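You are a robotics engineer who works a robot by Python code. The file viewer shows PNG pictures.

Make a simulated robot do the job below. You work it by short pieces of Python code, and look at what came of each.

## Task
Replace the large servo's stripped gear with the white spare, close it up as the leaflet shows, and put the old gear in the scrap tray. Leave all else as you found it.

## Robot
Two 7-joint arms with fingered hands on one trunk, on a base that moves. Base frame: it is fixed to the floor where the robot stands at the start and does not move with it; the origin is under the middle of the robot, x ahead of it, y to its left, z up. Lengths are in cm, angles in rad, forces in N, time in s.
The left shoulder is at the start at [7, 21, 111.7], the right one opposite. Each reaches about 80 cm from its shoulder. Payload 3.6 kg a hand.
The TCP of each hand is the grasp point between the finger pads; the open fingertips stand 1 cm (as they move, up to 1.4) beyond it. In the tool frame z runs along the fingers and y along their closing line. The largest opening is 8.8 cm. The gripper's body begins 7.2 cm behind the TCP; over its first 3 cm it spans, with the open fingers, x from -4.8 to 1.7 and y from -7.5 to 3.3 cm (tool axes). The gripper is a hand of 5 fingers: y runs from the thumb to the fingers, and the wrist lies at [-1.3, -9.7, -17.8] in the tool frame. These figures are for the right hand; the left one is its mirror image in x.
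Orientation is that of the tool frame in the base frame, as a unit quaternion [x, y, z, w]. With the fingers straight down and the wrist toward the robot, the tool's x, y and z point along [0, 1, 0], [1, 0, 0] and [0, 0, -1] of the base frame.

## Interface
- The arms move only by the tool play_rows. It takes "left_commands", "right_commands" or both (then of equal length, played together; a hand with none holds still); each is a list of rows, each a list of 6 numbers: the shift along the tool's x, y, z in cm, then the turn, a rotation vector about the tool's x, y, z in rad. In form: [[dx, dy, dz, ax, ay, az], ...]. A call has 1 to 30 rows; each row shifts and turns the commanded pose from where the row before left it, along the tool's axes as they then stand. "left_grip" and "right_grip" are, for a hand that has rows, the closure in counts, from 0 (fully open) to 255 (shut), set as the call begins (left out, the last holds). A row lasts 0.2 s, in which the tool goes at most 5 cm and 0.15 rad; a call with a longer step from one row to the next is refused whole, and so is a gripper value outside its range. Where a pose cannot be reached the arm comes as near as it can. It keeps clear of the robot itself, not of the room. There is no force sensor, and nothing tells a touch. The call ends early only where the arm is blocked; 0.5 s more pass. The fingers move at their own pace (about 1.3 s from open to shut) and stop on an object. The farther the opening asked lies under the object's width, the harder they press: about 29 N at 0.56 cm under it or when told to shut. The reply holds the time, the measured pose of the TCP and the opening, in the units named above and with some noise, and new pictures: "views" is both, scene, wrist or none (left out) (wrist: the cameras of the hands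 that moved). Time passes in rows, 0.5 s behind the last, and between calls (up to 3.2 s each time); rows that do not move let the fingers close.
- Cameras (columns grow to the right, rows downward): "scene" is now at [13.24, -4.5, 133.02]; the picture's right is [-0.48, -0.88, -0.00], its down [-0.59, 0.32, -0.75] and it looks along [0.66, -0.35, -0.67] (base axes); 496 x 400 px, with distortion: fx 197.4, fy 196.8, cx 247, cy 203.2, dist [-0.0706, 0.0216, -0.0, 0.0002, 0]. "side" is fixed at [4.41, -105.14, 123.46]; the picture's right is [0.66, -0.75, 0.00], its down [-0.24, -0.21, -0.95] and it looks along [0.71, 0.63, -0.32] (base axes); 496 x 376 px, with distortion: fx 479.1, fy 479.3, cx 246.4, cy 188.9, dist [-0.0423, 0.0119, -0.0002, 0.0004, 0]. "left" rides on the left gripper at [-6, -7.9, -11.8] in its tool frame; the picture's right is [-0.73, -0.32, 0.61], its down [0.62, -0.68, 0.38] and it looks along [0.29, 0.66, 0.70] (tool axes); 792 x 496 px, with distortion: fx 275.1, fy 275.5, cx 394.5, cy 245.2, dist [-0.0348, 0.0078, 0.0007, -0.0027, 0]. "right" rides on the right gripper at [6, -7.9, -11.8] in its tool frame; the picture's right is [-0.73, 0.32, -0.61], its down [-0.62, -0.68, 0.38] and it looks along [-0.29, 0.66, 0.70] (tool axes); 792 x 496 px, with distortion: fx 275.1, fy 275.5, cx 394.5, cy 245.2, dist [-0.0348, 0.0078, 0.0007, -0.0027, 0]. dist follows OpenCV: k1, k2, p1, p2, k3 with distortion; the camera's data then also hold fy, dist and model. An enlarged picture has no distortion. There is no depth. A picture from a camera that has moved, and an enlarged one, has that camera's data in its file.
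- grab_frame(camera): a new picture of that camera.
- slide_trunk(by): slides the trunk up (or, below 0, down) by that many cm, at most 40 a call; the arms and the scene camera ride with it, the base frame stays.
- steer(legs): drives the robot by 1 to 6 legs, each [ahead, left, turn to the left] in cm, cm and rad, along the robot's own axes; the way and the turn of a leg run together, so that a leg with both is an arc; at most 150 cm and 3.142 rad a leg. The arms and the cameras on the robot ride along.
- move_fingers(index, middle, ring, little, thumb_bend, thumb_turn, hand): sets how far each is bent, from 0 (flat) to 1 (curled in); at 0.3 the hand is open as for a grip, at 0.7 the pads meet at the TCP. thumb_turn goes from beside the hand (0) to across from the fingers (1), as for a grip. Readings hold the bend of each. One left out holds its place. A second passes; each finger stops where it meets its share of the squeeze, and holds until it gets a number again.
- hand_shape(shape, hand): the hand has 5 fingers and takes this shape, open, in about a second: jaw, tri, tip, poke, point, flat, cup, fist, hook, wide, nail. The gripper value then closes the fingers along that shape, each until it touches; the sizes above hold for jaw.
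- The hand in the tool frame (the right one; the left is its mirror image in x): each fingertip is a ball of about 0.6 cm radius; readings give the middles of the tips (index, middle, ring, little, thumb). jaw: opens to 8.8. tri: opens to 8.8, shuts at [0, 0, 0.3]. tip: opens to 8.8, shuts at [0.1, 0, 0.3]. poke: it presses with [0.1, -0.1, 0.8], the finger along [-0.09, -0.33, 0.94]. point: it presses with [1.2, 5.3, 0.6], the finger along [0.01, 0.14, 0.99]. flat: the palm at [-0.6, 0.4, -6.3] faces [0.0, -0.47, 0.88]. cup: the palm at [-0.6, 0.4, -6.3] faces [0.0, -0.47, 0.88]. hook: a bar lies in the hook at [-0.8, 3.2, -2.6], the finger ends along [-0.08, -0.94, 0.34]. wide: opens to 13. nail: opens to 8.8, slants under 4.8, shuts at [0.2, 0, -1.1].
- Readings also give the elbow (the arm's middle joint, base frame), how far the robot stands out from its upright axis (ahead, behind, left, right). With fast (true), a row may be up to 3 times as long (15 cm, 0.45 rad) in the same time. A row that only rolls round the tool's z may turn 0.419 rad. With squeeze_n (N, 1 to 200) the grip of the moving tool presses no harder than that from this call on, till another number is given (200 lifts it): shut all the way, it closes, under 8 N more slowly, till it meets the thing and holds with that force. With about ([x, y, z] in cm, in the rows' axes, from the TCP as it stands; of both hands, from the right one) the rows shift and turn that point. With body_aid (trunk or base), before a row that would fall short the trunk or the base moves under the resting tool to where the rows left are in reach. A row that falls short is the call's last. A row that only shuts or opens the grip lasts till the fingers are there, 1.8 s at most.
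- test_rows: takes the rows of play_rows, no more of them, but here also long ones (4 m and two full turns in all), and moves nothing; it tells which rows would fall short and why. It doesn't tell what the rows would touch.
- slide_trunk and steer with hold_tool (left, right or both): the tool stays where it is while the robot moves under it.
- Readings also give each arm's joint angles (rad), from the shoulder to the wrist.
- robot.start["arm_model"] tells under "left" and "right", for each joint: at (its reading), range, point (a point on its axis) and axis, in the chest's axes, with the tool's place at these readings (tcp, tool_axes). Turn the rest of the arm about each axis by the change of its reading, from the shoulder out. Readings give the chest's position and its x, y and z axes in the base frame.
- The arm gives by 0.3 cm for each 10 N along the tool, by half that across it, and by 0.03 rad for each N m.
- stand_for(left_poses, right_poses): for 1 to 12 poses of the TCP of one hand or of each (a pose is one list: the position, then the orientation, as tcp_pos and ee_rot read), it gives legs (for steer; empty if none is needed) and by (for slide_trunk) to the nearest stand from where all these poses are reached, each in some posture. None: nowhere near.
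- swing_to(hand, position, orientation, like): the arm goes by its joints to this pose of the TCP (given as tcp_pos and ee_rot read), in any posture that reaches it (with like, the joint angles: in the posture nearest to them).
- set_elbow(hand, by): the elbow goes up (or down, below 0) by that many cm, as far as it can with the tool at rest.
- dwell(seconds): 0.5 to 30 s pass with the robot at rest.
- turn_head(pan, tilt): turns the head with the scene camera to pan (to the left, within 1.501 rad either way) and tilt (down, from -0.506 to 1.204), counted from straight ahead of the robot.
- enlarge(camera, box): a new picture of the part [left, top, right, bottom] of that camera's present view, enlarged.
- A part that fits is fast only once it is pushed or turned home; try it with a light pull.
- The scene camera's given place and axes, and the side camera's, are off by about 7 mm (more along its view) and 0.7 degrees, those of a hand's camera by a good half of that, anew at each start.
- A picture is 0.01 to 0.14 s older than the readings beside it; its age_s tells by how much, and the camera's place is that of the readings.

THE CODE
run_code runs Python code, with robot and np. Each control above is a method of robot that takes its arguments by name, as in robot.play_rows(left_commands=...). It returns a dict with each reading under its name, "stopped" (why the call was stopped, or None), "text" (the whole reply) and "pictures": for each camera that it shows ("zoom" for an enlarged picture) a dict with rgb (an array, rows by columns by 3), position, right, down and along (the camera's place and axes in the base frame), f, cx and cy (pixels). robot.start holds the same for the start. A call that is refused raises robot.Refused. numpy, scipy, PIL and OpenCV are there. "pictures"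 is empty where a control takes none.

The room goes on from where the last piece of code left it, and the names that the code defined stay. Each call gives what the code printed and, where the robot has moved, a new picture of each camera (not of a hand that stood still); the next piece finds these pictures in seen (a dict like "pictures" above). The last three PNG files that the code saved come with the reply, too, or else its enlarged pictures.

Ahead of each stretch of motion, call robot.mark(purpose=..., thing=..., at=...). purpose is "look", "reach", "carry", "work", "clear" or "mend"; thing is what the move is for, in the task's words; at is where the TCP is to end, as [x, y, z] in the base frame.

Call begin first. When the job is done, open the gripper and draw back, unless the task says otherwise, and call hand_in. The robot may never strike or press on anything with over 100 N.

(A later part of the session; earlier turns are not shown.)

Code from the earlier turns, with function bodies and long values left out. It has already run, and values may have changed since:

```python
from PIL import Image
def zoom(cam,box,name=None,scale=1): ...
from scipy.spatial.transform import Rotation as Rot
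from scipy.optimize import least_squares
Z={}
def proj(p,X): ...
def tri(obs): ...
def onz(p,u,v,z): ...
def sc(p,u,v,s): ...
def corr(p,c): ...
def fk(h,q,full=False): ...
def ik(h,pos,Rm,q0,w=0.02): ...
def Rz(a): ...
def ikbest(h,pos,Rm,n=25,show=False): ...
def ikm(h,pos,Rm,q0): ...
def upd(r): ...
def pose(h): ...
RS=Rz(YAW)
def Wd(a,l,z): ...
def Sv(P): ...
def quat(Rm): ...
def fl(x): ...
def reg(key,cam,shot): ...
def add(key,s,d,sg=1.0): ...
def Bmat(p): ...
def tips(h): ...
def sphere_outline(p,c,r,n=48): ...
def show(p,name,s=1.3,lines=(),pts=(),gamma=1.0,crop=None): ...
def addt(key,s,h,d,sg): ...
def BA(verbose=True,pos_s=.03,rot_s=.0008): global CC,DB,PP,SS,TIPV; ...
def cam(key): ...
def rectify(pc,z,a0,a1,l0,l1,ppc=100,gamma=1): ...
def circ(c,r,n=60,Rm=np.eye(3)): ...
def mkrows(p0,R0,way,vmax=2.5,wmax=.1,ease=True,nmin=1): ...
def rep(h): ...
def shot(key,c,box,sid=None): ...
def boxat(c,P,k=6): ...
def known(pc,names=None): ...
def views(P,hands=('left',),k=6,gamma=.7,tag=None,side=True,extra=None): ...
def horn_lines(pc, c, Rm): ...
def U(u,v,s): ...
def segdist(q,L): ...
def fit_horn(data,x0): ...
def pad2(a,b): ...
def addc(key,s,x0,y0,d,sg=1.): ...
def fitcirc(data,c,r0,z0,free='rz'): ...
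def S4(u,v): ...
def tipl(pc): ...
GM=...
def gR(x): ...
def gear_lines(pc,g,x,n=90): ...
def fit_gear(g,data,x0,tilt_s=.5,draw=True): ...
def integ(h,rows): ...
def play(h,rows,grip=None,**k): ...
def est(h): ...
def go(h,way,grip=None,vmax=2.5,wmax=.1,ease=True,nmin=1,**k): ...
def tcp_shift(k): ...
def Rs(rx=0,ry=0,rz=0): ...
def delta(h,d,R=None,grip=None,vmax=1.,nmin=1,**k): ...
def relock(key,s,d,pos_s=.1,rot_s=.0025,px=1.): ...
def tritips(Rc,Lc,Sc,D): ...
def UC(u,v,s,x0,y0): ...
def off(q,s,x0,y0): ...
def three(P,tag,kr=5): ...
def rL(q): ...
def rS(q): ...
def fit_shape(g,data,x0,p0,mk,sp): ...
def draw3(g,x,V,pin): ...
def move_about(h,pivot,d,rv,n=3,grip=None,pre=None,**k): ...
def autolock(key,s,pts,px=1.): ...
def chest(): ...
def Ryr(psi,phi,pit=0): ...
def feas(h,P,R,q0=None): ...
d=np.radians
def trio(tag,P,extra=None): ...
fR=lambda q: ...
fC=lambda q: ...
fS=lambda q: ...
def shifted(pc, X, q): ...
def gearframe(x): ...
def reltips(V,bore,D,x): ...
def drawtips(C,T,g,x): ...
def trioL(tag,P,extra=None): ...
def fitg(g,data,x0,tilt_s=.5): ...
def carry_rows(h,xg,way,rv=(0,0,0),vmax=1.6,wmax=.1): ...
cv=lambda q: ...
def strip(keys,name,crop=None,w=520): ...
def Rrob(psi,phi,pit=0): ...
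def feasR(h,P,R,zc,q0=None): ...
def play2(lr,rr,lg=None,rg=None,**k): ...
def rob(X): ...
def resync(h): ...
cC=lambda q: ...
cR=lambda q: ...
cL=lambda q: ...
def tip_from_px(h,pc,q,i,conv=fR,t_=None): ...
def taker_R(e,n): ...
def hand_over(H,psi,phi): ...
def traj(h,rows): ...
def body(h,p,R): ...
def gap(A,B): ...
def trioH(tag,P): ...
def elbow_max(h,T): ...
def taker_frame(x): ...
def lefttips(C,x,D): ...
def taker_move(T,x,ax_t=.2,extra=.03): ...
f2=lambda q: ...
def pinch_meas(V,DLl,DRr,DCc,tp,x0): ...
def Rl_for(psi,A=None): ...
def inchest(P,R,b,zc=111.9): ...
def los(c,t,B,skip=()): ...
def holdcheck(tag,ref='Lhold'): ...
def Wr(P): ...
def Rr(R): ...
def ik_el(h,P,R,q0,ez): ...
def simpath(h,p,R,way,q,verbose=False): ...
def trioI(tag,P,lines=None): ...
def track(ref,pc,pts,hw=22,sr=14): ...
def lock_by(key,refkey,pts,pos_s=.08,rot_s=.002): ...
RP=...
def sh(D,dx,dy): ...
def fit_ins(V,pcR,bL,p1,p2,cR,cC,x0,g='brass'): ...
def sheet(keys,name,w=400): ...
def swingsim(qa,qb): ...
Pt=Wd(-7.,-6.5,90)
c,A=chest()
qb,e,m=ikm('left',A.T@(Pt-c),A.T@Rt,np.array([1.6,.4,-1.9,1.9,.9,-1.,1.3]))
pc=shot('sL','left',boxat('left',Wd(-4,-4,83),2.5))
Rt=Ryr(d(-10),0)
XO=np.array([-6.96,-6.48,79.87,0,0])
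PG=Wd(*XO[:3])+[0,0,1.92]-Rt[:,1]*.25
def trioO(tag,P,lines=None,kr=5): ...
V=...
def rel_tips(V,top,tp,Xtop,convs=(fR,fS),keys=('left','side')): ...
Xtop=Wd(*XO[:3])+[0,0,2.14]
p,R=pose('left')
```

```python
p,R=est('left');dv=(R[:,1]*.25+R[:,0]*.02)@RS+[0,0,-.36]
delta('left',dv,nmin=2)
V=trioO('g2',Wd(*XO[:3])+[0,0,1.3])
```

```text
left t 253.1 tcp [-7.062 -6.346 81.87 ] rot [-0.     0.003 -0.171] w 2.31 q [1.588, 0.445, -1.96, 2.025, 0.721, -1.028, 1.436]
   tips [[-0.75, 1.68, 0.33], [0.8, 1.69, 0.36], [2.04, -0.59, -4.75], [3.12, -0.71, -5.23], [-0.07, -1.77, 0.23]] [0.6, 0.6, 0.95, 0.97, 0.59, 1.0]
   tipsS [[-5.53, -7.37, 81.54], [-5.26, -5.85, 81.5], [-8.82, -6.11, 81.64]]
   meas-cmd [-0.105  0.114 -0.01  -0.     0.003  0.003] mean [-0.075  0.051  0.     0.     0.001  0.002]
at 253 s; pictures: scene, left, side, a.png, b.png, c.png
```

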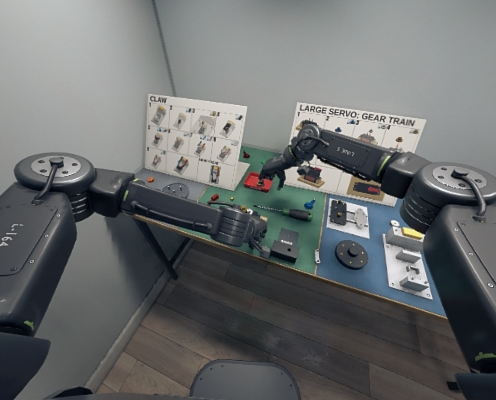

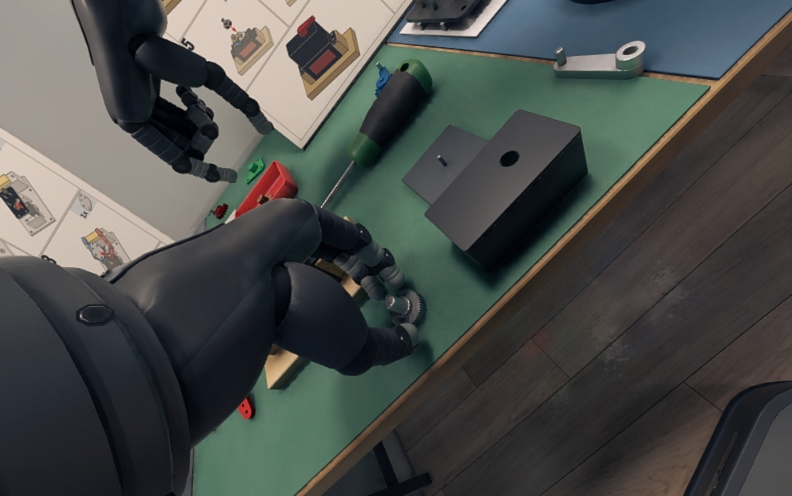

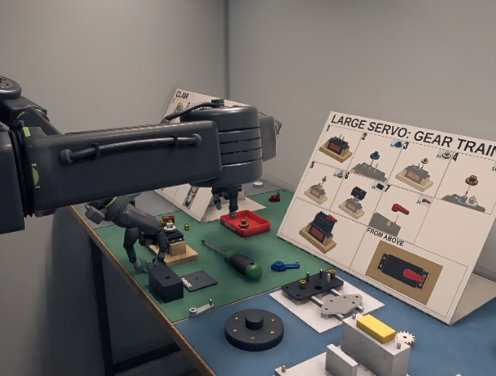

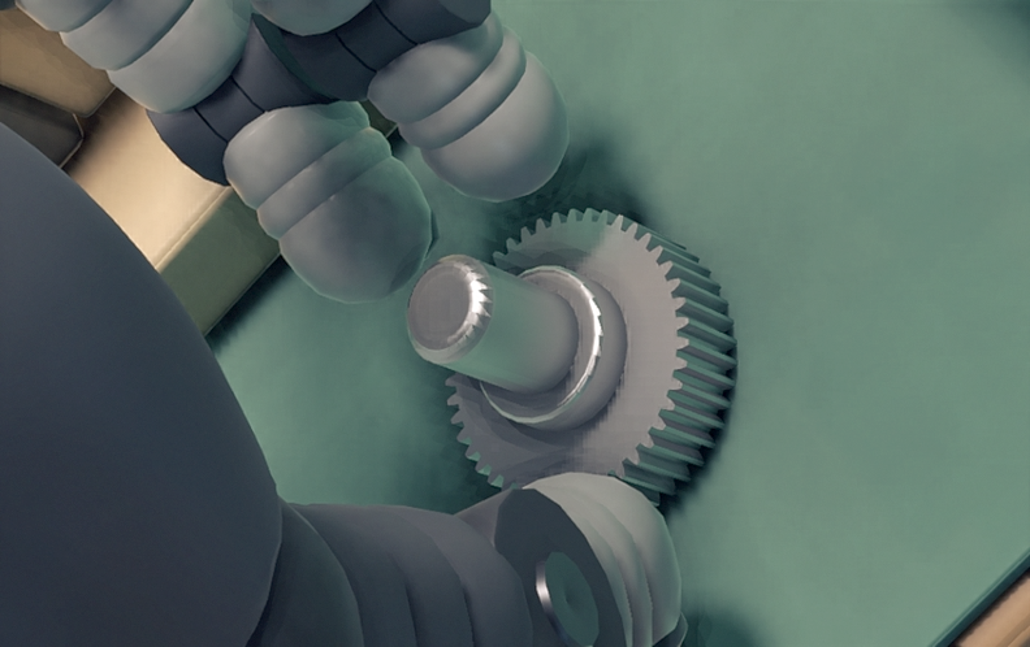

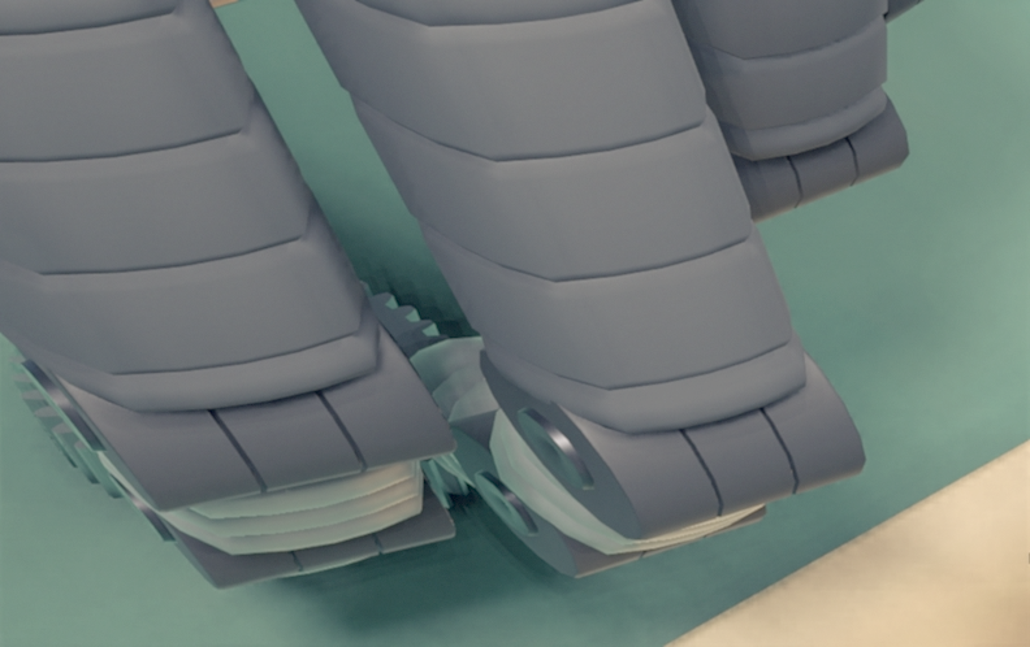

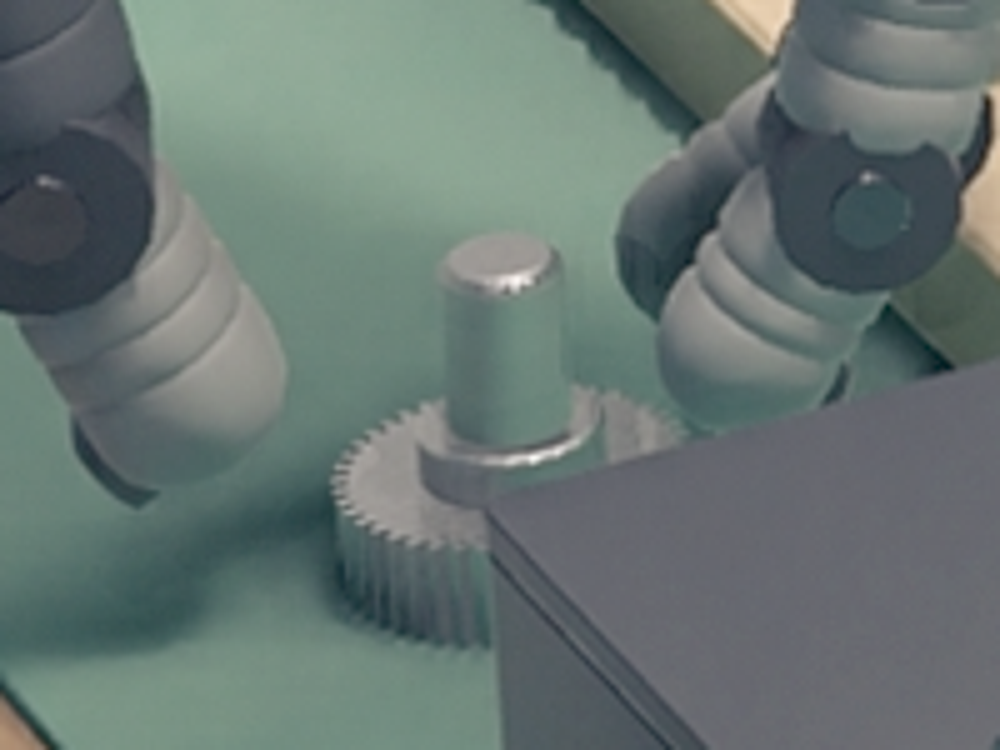

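```python
o=rel_tips(V,[(443,304),(500,259)],{'index':[(494,126),(749,345)],'middle':[(358,231),(704,243)],'thumb':[(576,578),(186,383)]},Xtop)
p,R=pose('left');mid=((o['index']+o['middle'])/2+o['thumb'])/2@R;print(mid)
if abs(mid[0])<.12 and -.42<mid[1]<-.1 and .35<mid[2]<.62:
    play('left',[[0,0,0,0,0,0]],grip=255,squeeze_n=4.5)
    V=trioO('g3',Wd(*XO[:3])+[0,0,1.3])
```

```text
index tool xy, up [-0.66  1.42 -0.58] [0.01 0.01]
middle tool xy, up [ 0.8   1.45 -0.55] [0.01 0.01]
thumb tool xy, up [ 0.12 -2.02 -0.56] [0.02 0.02]
[ 0.094 -0.294  0.561]
left t 255.1 tcp [-7.066 -6.368 81.92 ] rot [ 0.     0.    -0.171] w 0.0 q [1.588, 0.445, -1.96, 2.025, 0.719, -1.028, 1.436]
   tips [[-0.83, 0.46, 0.32], [0.74, 0.57, 0.42], [2.1, -0.57, -5.13], [3.11, -0.63, -5.56], [0.01, -0.84, 0.25]] [0.69, 0.69, 0.99, 1.0, 0.7, 1.0]
   tipsS [[-6.75, -7.26, 81.6], [-6.38, -5.74, 81.5], [-7.89, -6.22, 81.67]]
   meas-cmd [-0.11   0.092  0.04   0.     0.     0.003] mean [-0.084  0.061  0.01   0.     0.001  0.003]
at 255 s; pictures: scene, left, side, a.png, b.png, c.png
```

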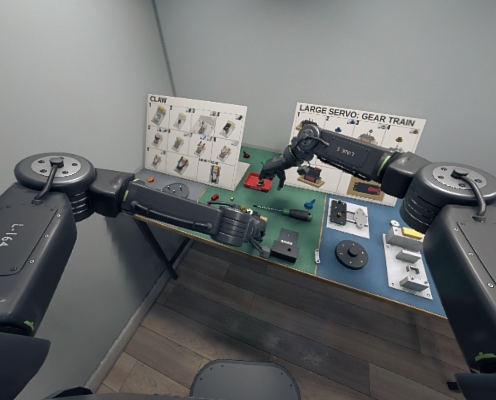

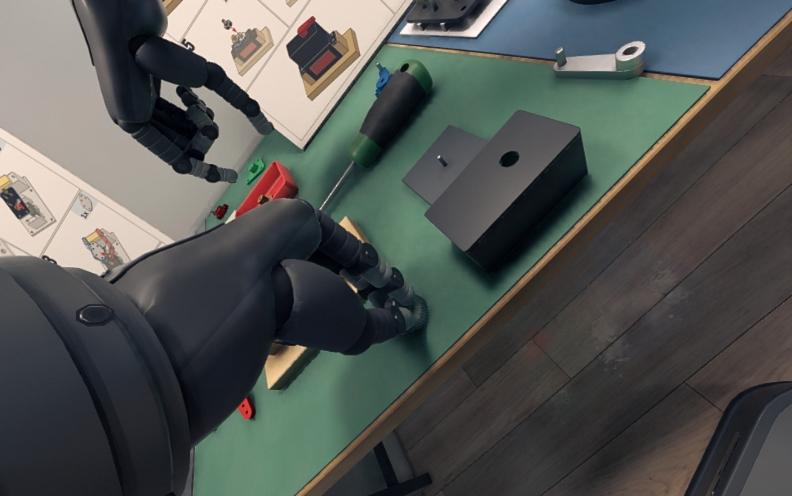

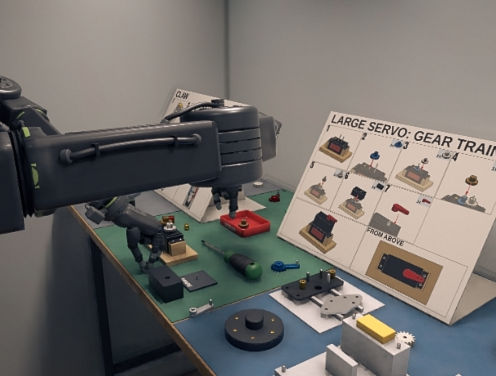

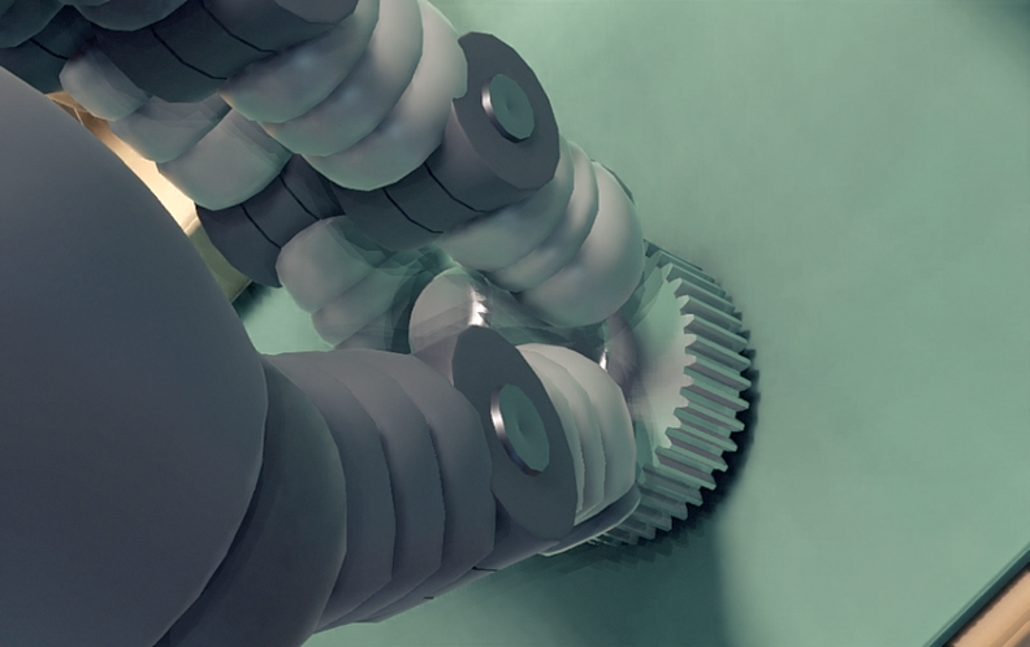

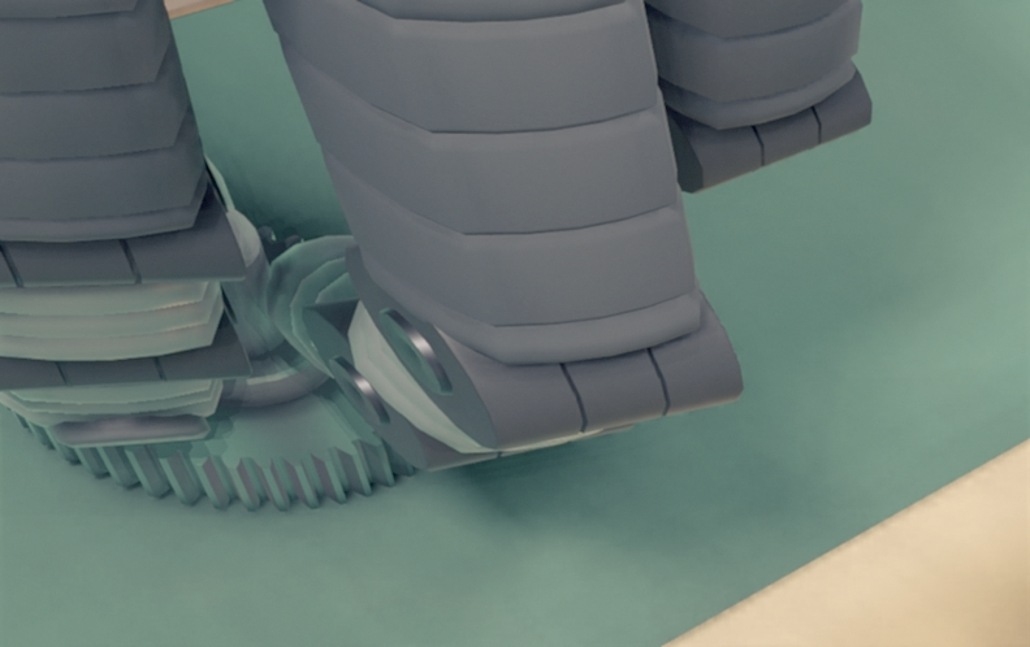

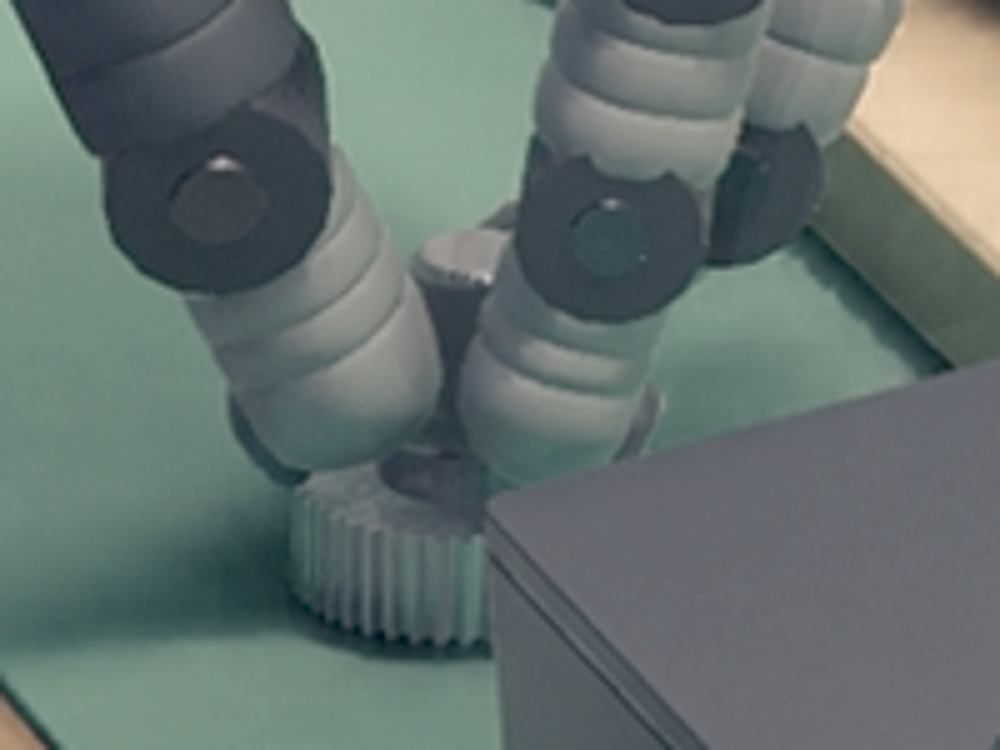

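```python
OBX=[340,255,472,338]
Z['Oh0']=zoom('left',OBX)
robot.mark(purpose='carry',thing='output gear',at=fl(Wd(-.2,-1.4,89.9)))
delta('left',[0,0,1.6],nmin=3)
V=trioO('g4',Wd(*XO[:3])+[-.2,0,2.7])
Z['Oh1']=zoom('left',OBX)
def cmp2(k0,k1,name,box=(200,60,700,480)):
    a=np.asarray(Z[k0]['rgb'])[box[1]:box[3],box[0]:box[2]];b=np.asarray(Z[k1]['rgb'])[box[1]:box[3],box[0]:box[2]]
    Image.fromarray((255*(np.hstack([a,b])/255.)**.6).astype(np.uint8)).save(name)
```

```text
left t 256.0 tcp [-7.03  -6.348 83.45 ] rot [-0.     0.003 -0.171] w 0.0 q [1.618, 0.452, -1.939, 2.042, 0.763, -1.044, 1.421]
   tips [[-0.83, 0.46, 0.32], [0.74, 0.57, 0.42], [2.1, -0.57, -5.13], [3.11, -0.63, -5.56], [0.01, -0.84, 0.25]] [0.68, 0.69, 0.99, 1.0, 0.7, 1.0]
   tipsS [[-6.72, -7.24, 83.13], [-6.34, -5.72, 83.03], [-7.86, -6.2, 83.2]]
   meas-cmd [-0.072  0.112 -0.03  -0.     0.003  0.003] mean [-0.082  0.071  0.002  0.     0.001  0.003]
at 256 s; pictures: scene, left, side, a.png, b.png, c.png
```

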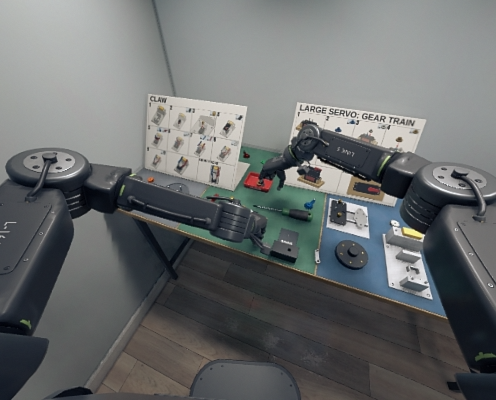

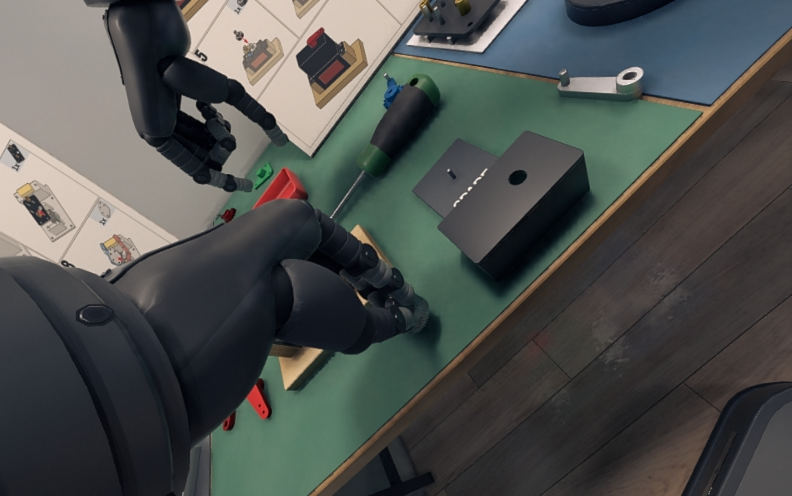

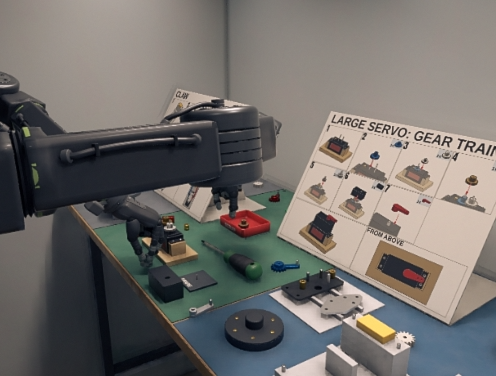

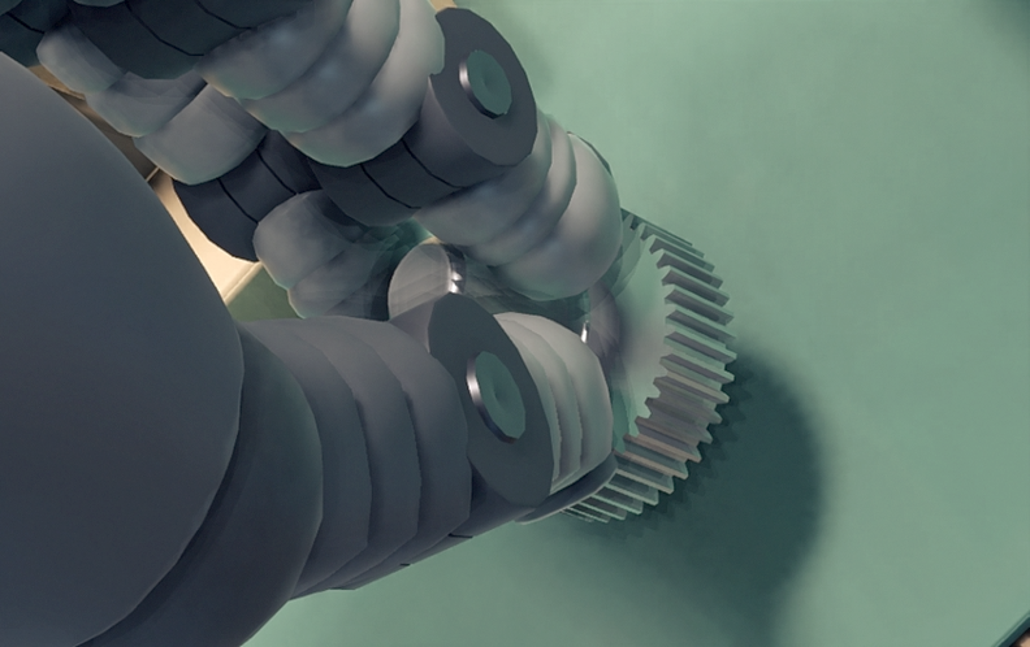

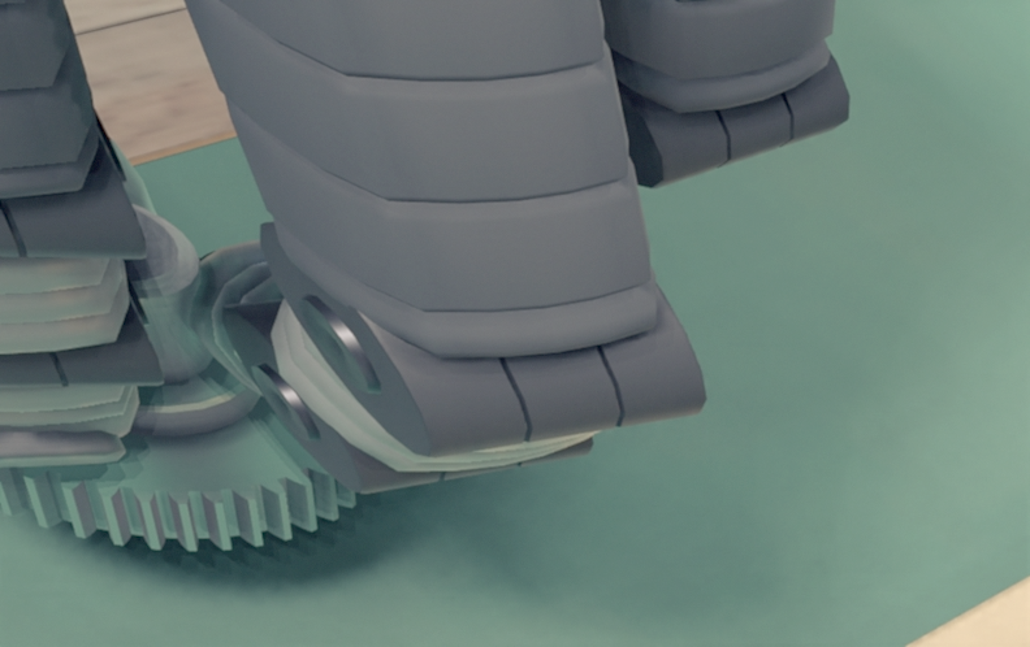

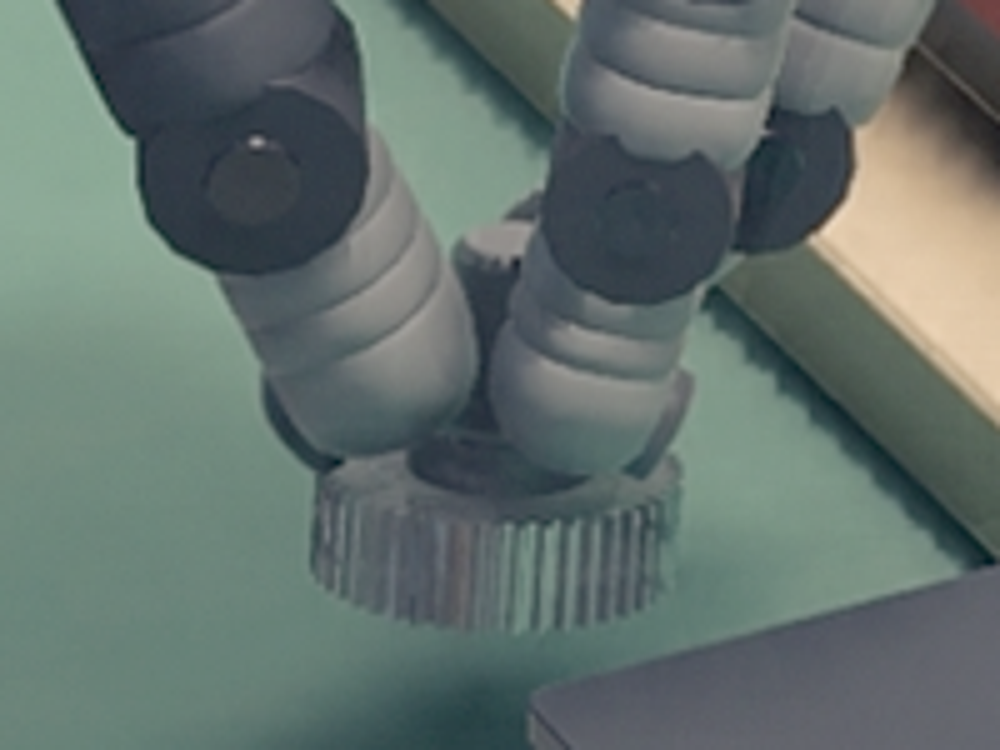

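```python
GM['out']={'wb':(1.15,0),'wt':(1.15,.68),'ct':(.6,.96),'top':(.31,2.13)}
DLo={'wt':[(650,240),(663,275),(665,320),(660,365),(645,410),(622,440)],'wb':[(690,243),(720,280),(733,320),(736,360),(725,405),(700,455),(672,490),(640,512),(600,522)],'top':[(392,293),(432,247),(448,270)]}
DRo={'wb':[(45,527),(120,545),(190,550),(260,545),(315,528),(353,503)],'wt':[(80,484),(150,493),(220,490),(280,476)],'ct':[(160,412),(215,402),(245,388)]}
DSo={'wb':[(311,570),(350,603),(420,625),(510,632),(590,622),(660,590)],'wt':[(316,480),(360,505),(440,520),(520,522),(600,515),(660,492),(683,465)],'c':(515,241)}
xo,Co=fitg('out',[(V['left'],fR,DLo,{},.15,1.5),(V['right'],fR,DRo,{},.1,2.),(V['side'],fS,DSo,{},.1,.7)],np.array([-7.2,-6.4,81.5,0,0]))
for pc,nm,s,cr in zip(Co,'abc',(1.3,1.3,5),(None,None,(150,110,350,260))): show(pc,nm+'.png',s,gamma=.6,crop=cr,lines=gear_lines(pc,'out',xo).values())
```

```text
out bottom [-7.347 -6.678 81.499] tilt [-0.079  0.158] rms 1.53 sd [0.077 0.093 0.094 0.013 0.012] 
 cam shifts [[0.06, -0.06, 0.04], [-0.06, 0.01, -0.02], [0.03, 0.01, 0.0]]
at 256 s; pictures: a.png, b.png, c.png
```

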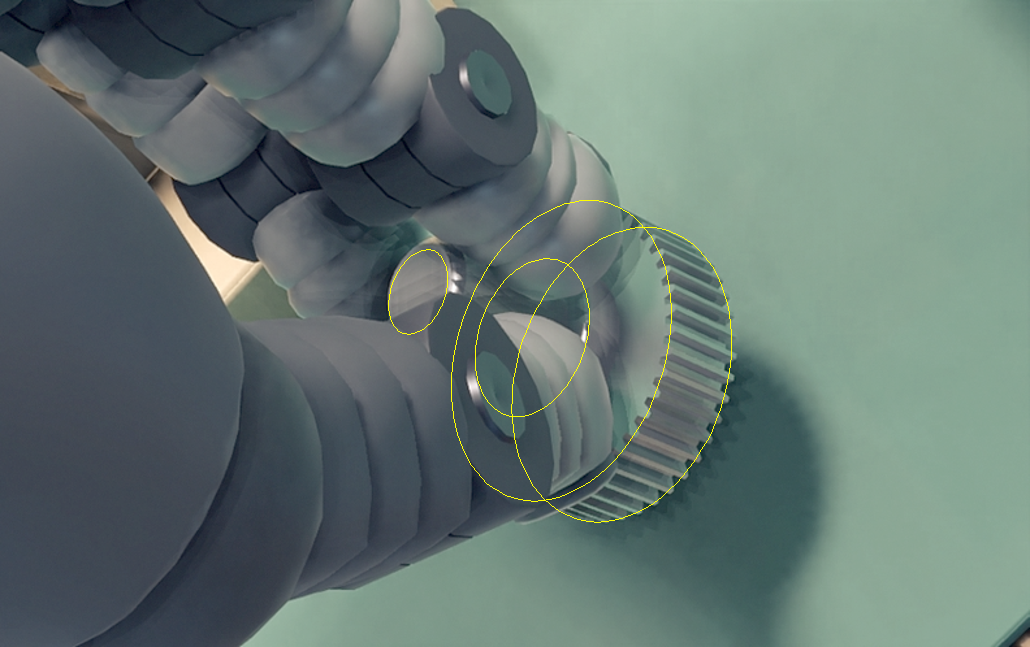

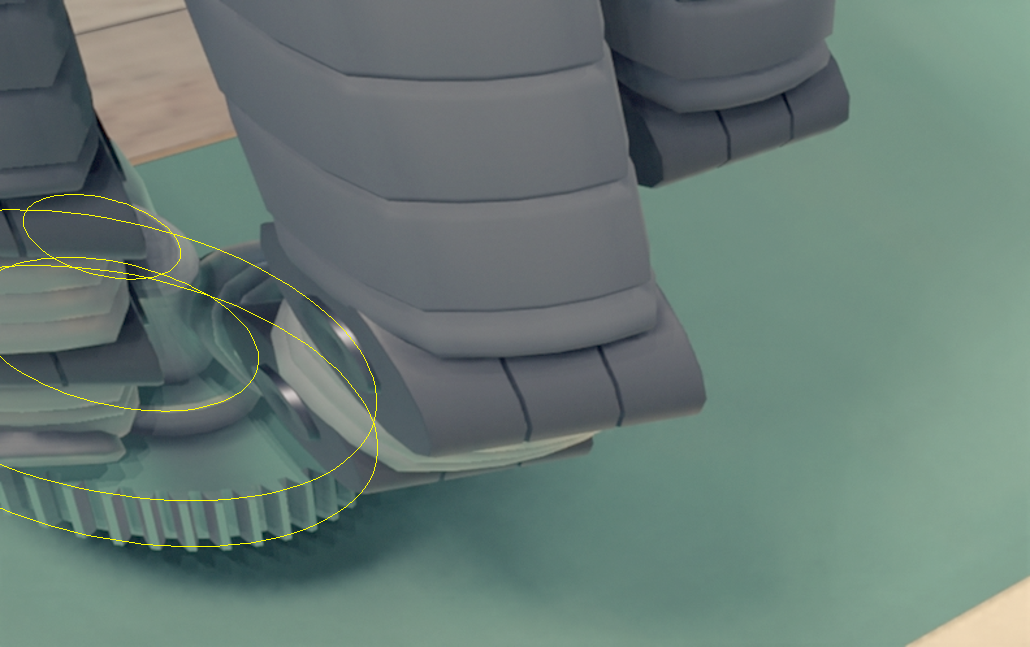

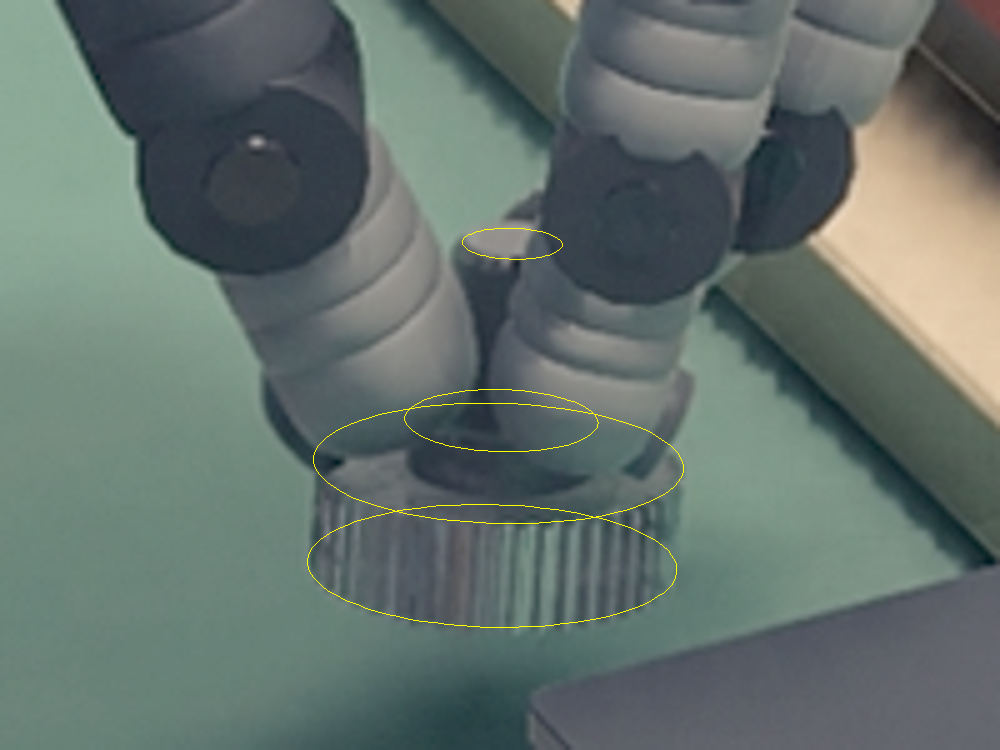

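```python
Dg2={'c':(443,304),'wt':[(600,209),(540,220),(497,255),(447,390),(462,440),(500,487),(640,230),(675,275),(688,320),(683,380),(655,440),(622,475)],'wb':[(690,250),(720,290),(737,350),(725,420),(690,470),(660,500)],'ct':[(545,266),(590,290),(604,340),(585,395),(540,424),(483,385)]}
DL1={'wt':[(436,178),(440,215),(580,450),(628,492),(633,478),(500,238),(560,325),(600,395)],'wb':[(540,90),(590,130),(650,215),(700,320),(724,400)],'ct':[(447,295),(545,455),(490,340)],'c':(358,486)}
DR1={'c':(183,240),'wt':[(17,350),(30,305),(70,275),(60,410),(150,458),(280,482),(400,462),(470,400),(455,345),(330,263)],'wb':[(300,538),(400,523),(480,470),(175,520)]}
DS1={'c':(500,259),'wt':[(332,490),(360,435),(400,415),(365,530),(440,548),(600,385),(660,408)],'wb':[(345,600),(400,638),(460,648)]}
data=[(cam('g2left'),fR,Dg2,.15,1.5),(cam('oL'),fR,DL1,.15,2.),(cam('oR'),fR,DR1,.1,2.),(cam('g2side'),fS,DS1,.1,.7)]
def f(z):
    GM['tmp']={'wb':(z[3],0),'wt':(z[3],z[4]),'ct':(z[5],z[6]),'top':(.31,z[7])};x=np.r_[z[:3],0,0];out=[]
    for i,(pc,cv,dd,ps,sg) in enumerate(data):
        pc=dict(pc);pc['position']=np.array(pc['position'])+z[8+3*i:11+3*i];L=gear_lines(pc,'tmp',x,150)
        for k,q in dd.items():
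            if k=='c': out+=list((proj(pc,Wd(*x[:3])+[0,0,z[7]])-cv(q))/sg)
            else: out+=[segdist(np.array(cv(p)),L[k])/sg for p in q]
        out+=list(z[8+3*i:11+3*i]/ps)
    return np.r_[out,(z[2]-79.87)/.05]
s=least_squares(f,np.r_[XO[:3],1.15,.68,.6,.96,2.13,np.zeros(12)],loss='soft_l1');print(s.x[:8],np.sqrt(np.mean(s.fun**2)),s.x[8:].round(2))
f(s.x);GM['out']=GM['tmp']
xo,Co=fitg('out',[(V['left'],fR,DLo,{},.15,1.5),(V['right'],fR,DRo,{},.1,2.),(V['side'],fS,DSo,{},.1,.7)],xo)
for pc,nm,s_,cr in zip(Co,'abc',(1.3,1.3,5),(None,None,(150,110,350,260))): show(pc,nm+'.png',s_,gamma=.6,crop=cr,lines=gear_lines(pc,'out',xo).values())
```

```text
[-6.934 -6.443 79.871  1.125  0.706  0.599  1.006  2.214] 0.9768463110060861 [ 0.05 -0.03  0.07 -0.06 -0.13 -0.09  0.02  0.05  0.01 -0.02  0.01 -0.01]
out bottom [-7.336 -6.646 81.429] tilt [-0.077  0.158] rms 1.44 sd [0.074 0.095 0.097 0.014 0.012] 
 cam shifts [[0.05, -0.04, 0.07], [-0.04, 0.04, -0.04], [0.02, -0.02, 0.01]]
at 256 s; pictures: a.png, b.png, c.png
```

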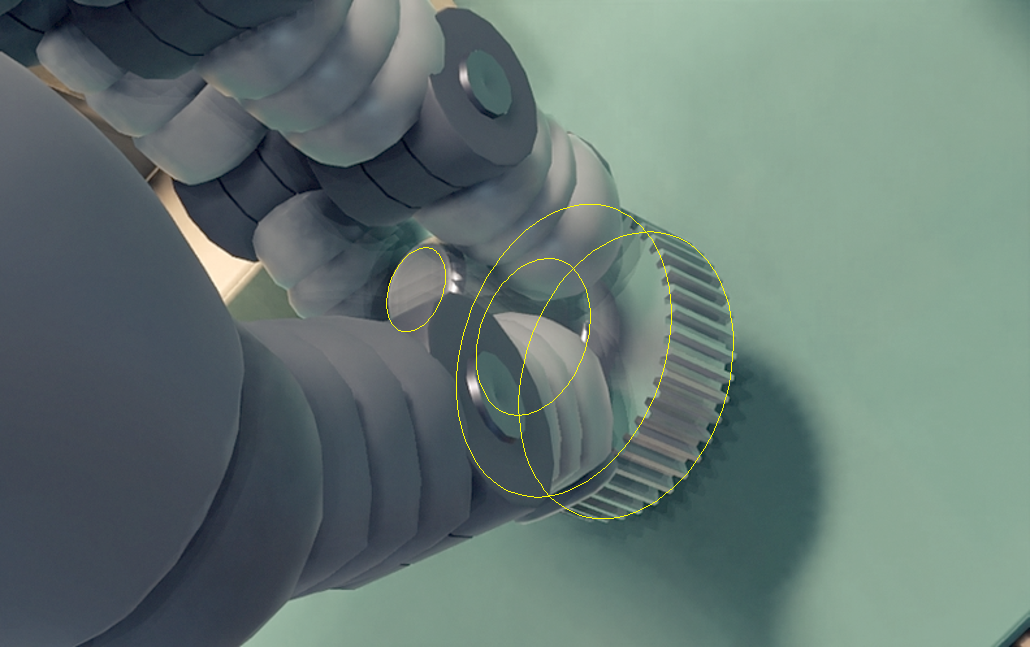

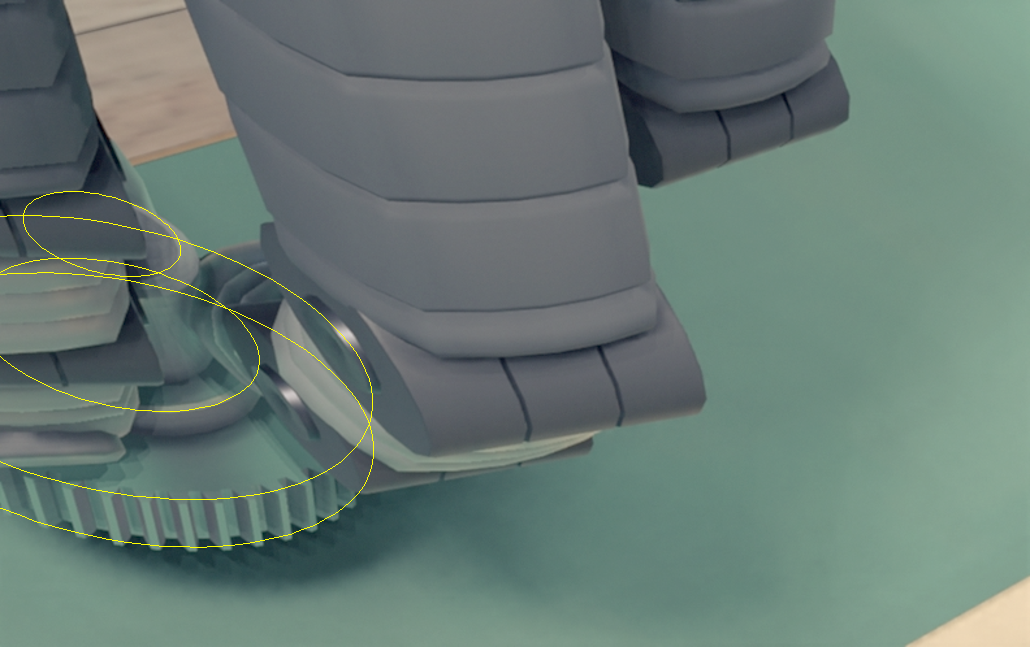

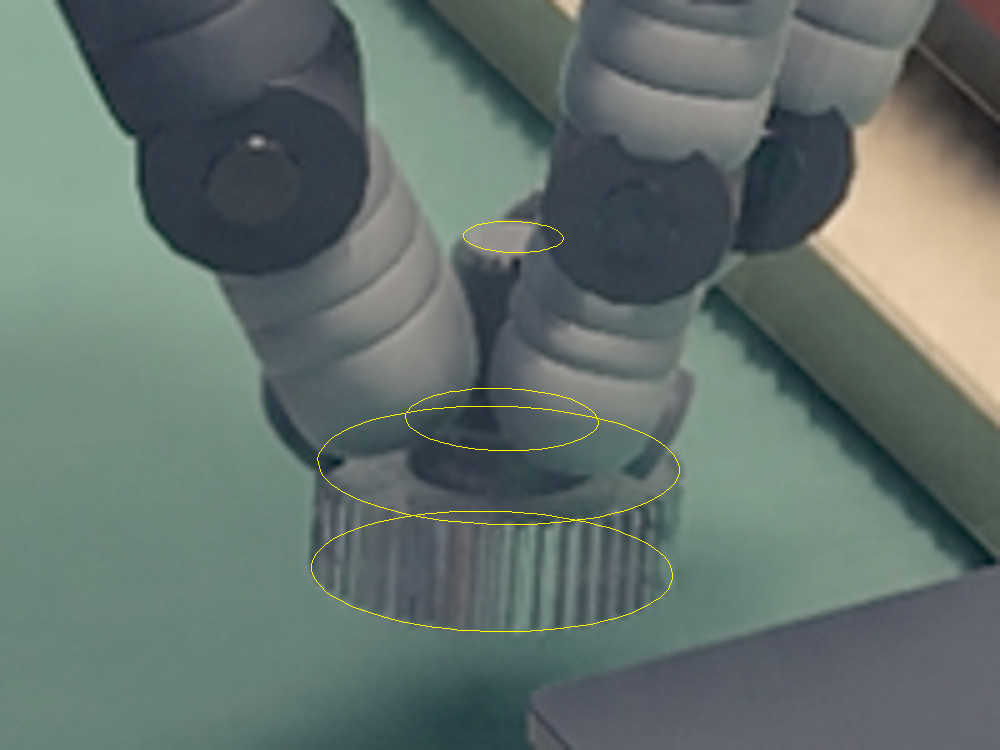

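```python
way=np.array([[-7.1,-6.4,87.5],[-5,-4.8,89.6],[-1.2,-2.2,89.4],[-.046,-1.426,88.6],[-.046,-1.426,87.85]])
rows=carry_rows('left',xo,way,rv=(-xo[3],-xo[4],0),vmax=1.5)
t=robot.test_rows(left_commands=rows)['text'];print(len(rows),t)
print(min(gap(body('left',*a),body('right',*pose('right'))) for a in traj('left',rows)))
if 'fall short' not in t:
    play('left',rows)
    def trioP(tag,P):
        o={}
        o['left']=pc=shot(tag+'left','left',boxat('left',P,5));show(pc,'a.png',1.3,gamma=.7,pts=known(pc))
        shot(tag+'right','right',boxat('right',P+[0,0,-1],3.5));o['right']=pc=lock_by(tag+'right','nR',RP2);show(pc,'b.png',1.3,gamma=.7,pts=known(pc))
        o['side']=pc=shot(tag+'side','side',boxat('side',P,6));show(pc,'c.png',5,gamma=.6,crop=(150,110,350,260),pts=known(pc))
        return o
    ref=cam('nR');RP2=dict(RP);RP2.update({k:PP[k] for k in('scrFR','scrBR','scrBL')});RP2['rim']=onz(ref,*U(418,572,1.3),84.9);RP2['rim2']=onz(ref,*U(200,405,1.3),84.9)
    V=trioP('p1',PP['pin2'])
```

```text
15 every row is in reach
left fingertips at the last pose, as now bent (base frame): [[60.4, -34.5, 89.5], [61.2, -33.2, 89.7], [59.9, -31.7, 95.1], [60.1, -30.7, 95.7], [59.6, -33.3, 89.6]]
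4.594513391257622
left t 259.5 tcp [ 0.05  -1.428 90.03 ] rot [ 0.085 -0.15  -0.174] w 0.0 q [1.709, 0.506, -1.904, 1.911, 0.777, -0.969, 1.243]
   tips [[-0.71, 0.26, 0.28], [0.75, 0.15, 0.29], [2.18, -0.37, -5.39], [3.14, -0.57, -5.81], [-0.06, -0.26, 0.22]] [0.71, 0.71, 1.0, 1.0, 0.7, 1.0]
   tipsS [[0.23, -2.15, 89.72], [0.37, -0.7, 89.84], [-0.18, -1.42, 89.77]]
   meas-cmd [ 0.04  -0.008  0.087 -0.006  0.001  0.   ] mean [-0.061  0.058  0.016 -0.001  0.001  0.002]
p1right ['brd', 'deck', 'hub', 'blk', 'scrFR', 'scrBR', 'scrBL', 'rim', 'rim2'] res px [ 0.1  0.1  0.   0.1  0.1 -0.1 -0.1  0.  -0.   0.2 -0.2  0.2 -0.3 -0.1 -0.1 -0.   1.1 -0.5] dx [-0.067  0.012 -0.066 -0.    -0.     0.001]
at 259 s; pictures: scene, left, side, a.png, b.png, c.png
```

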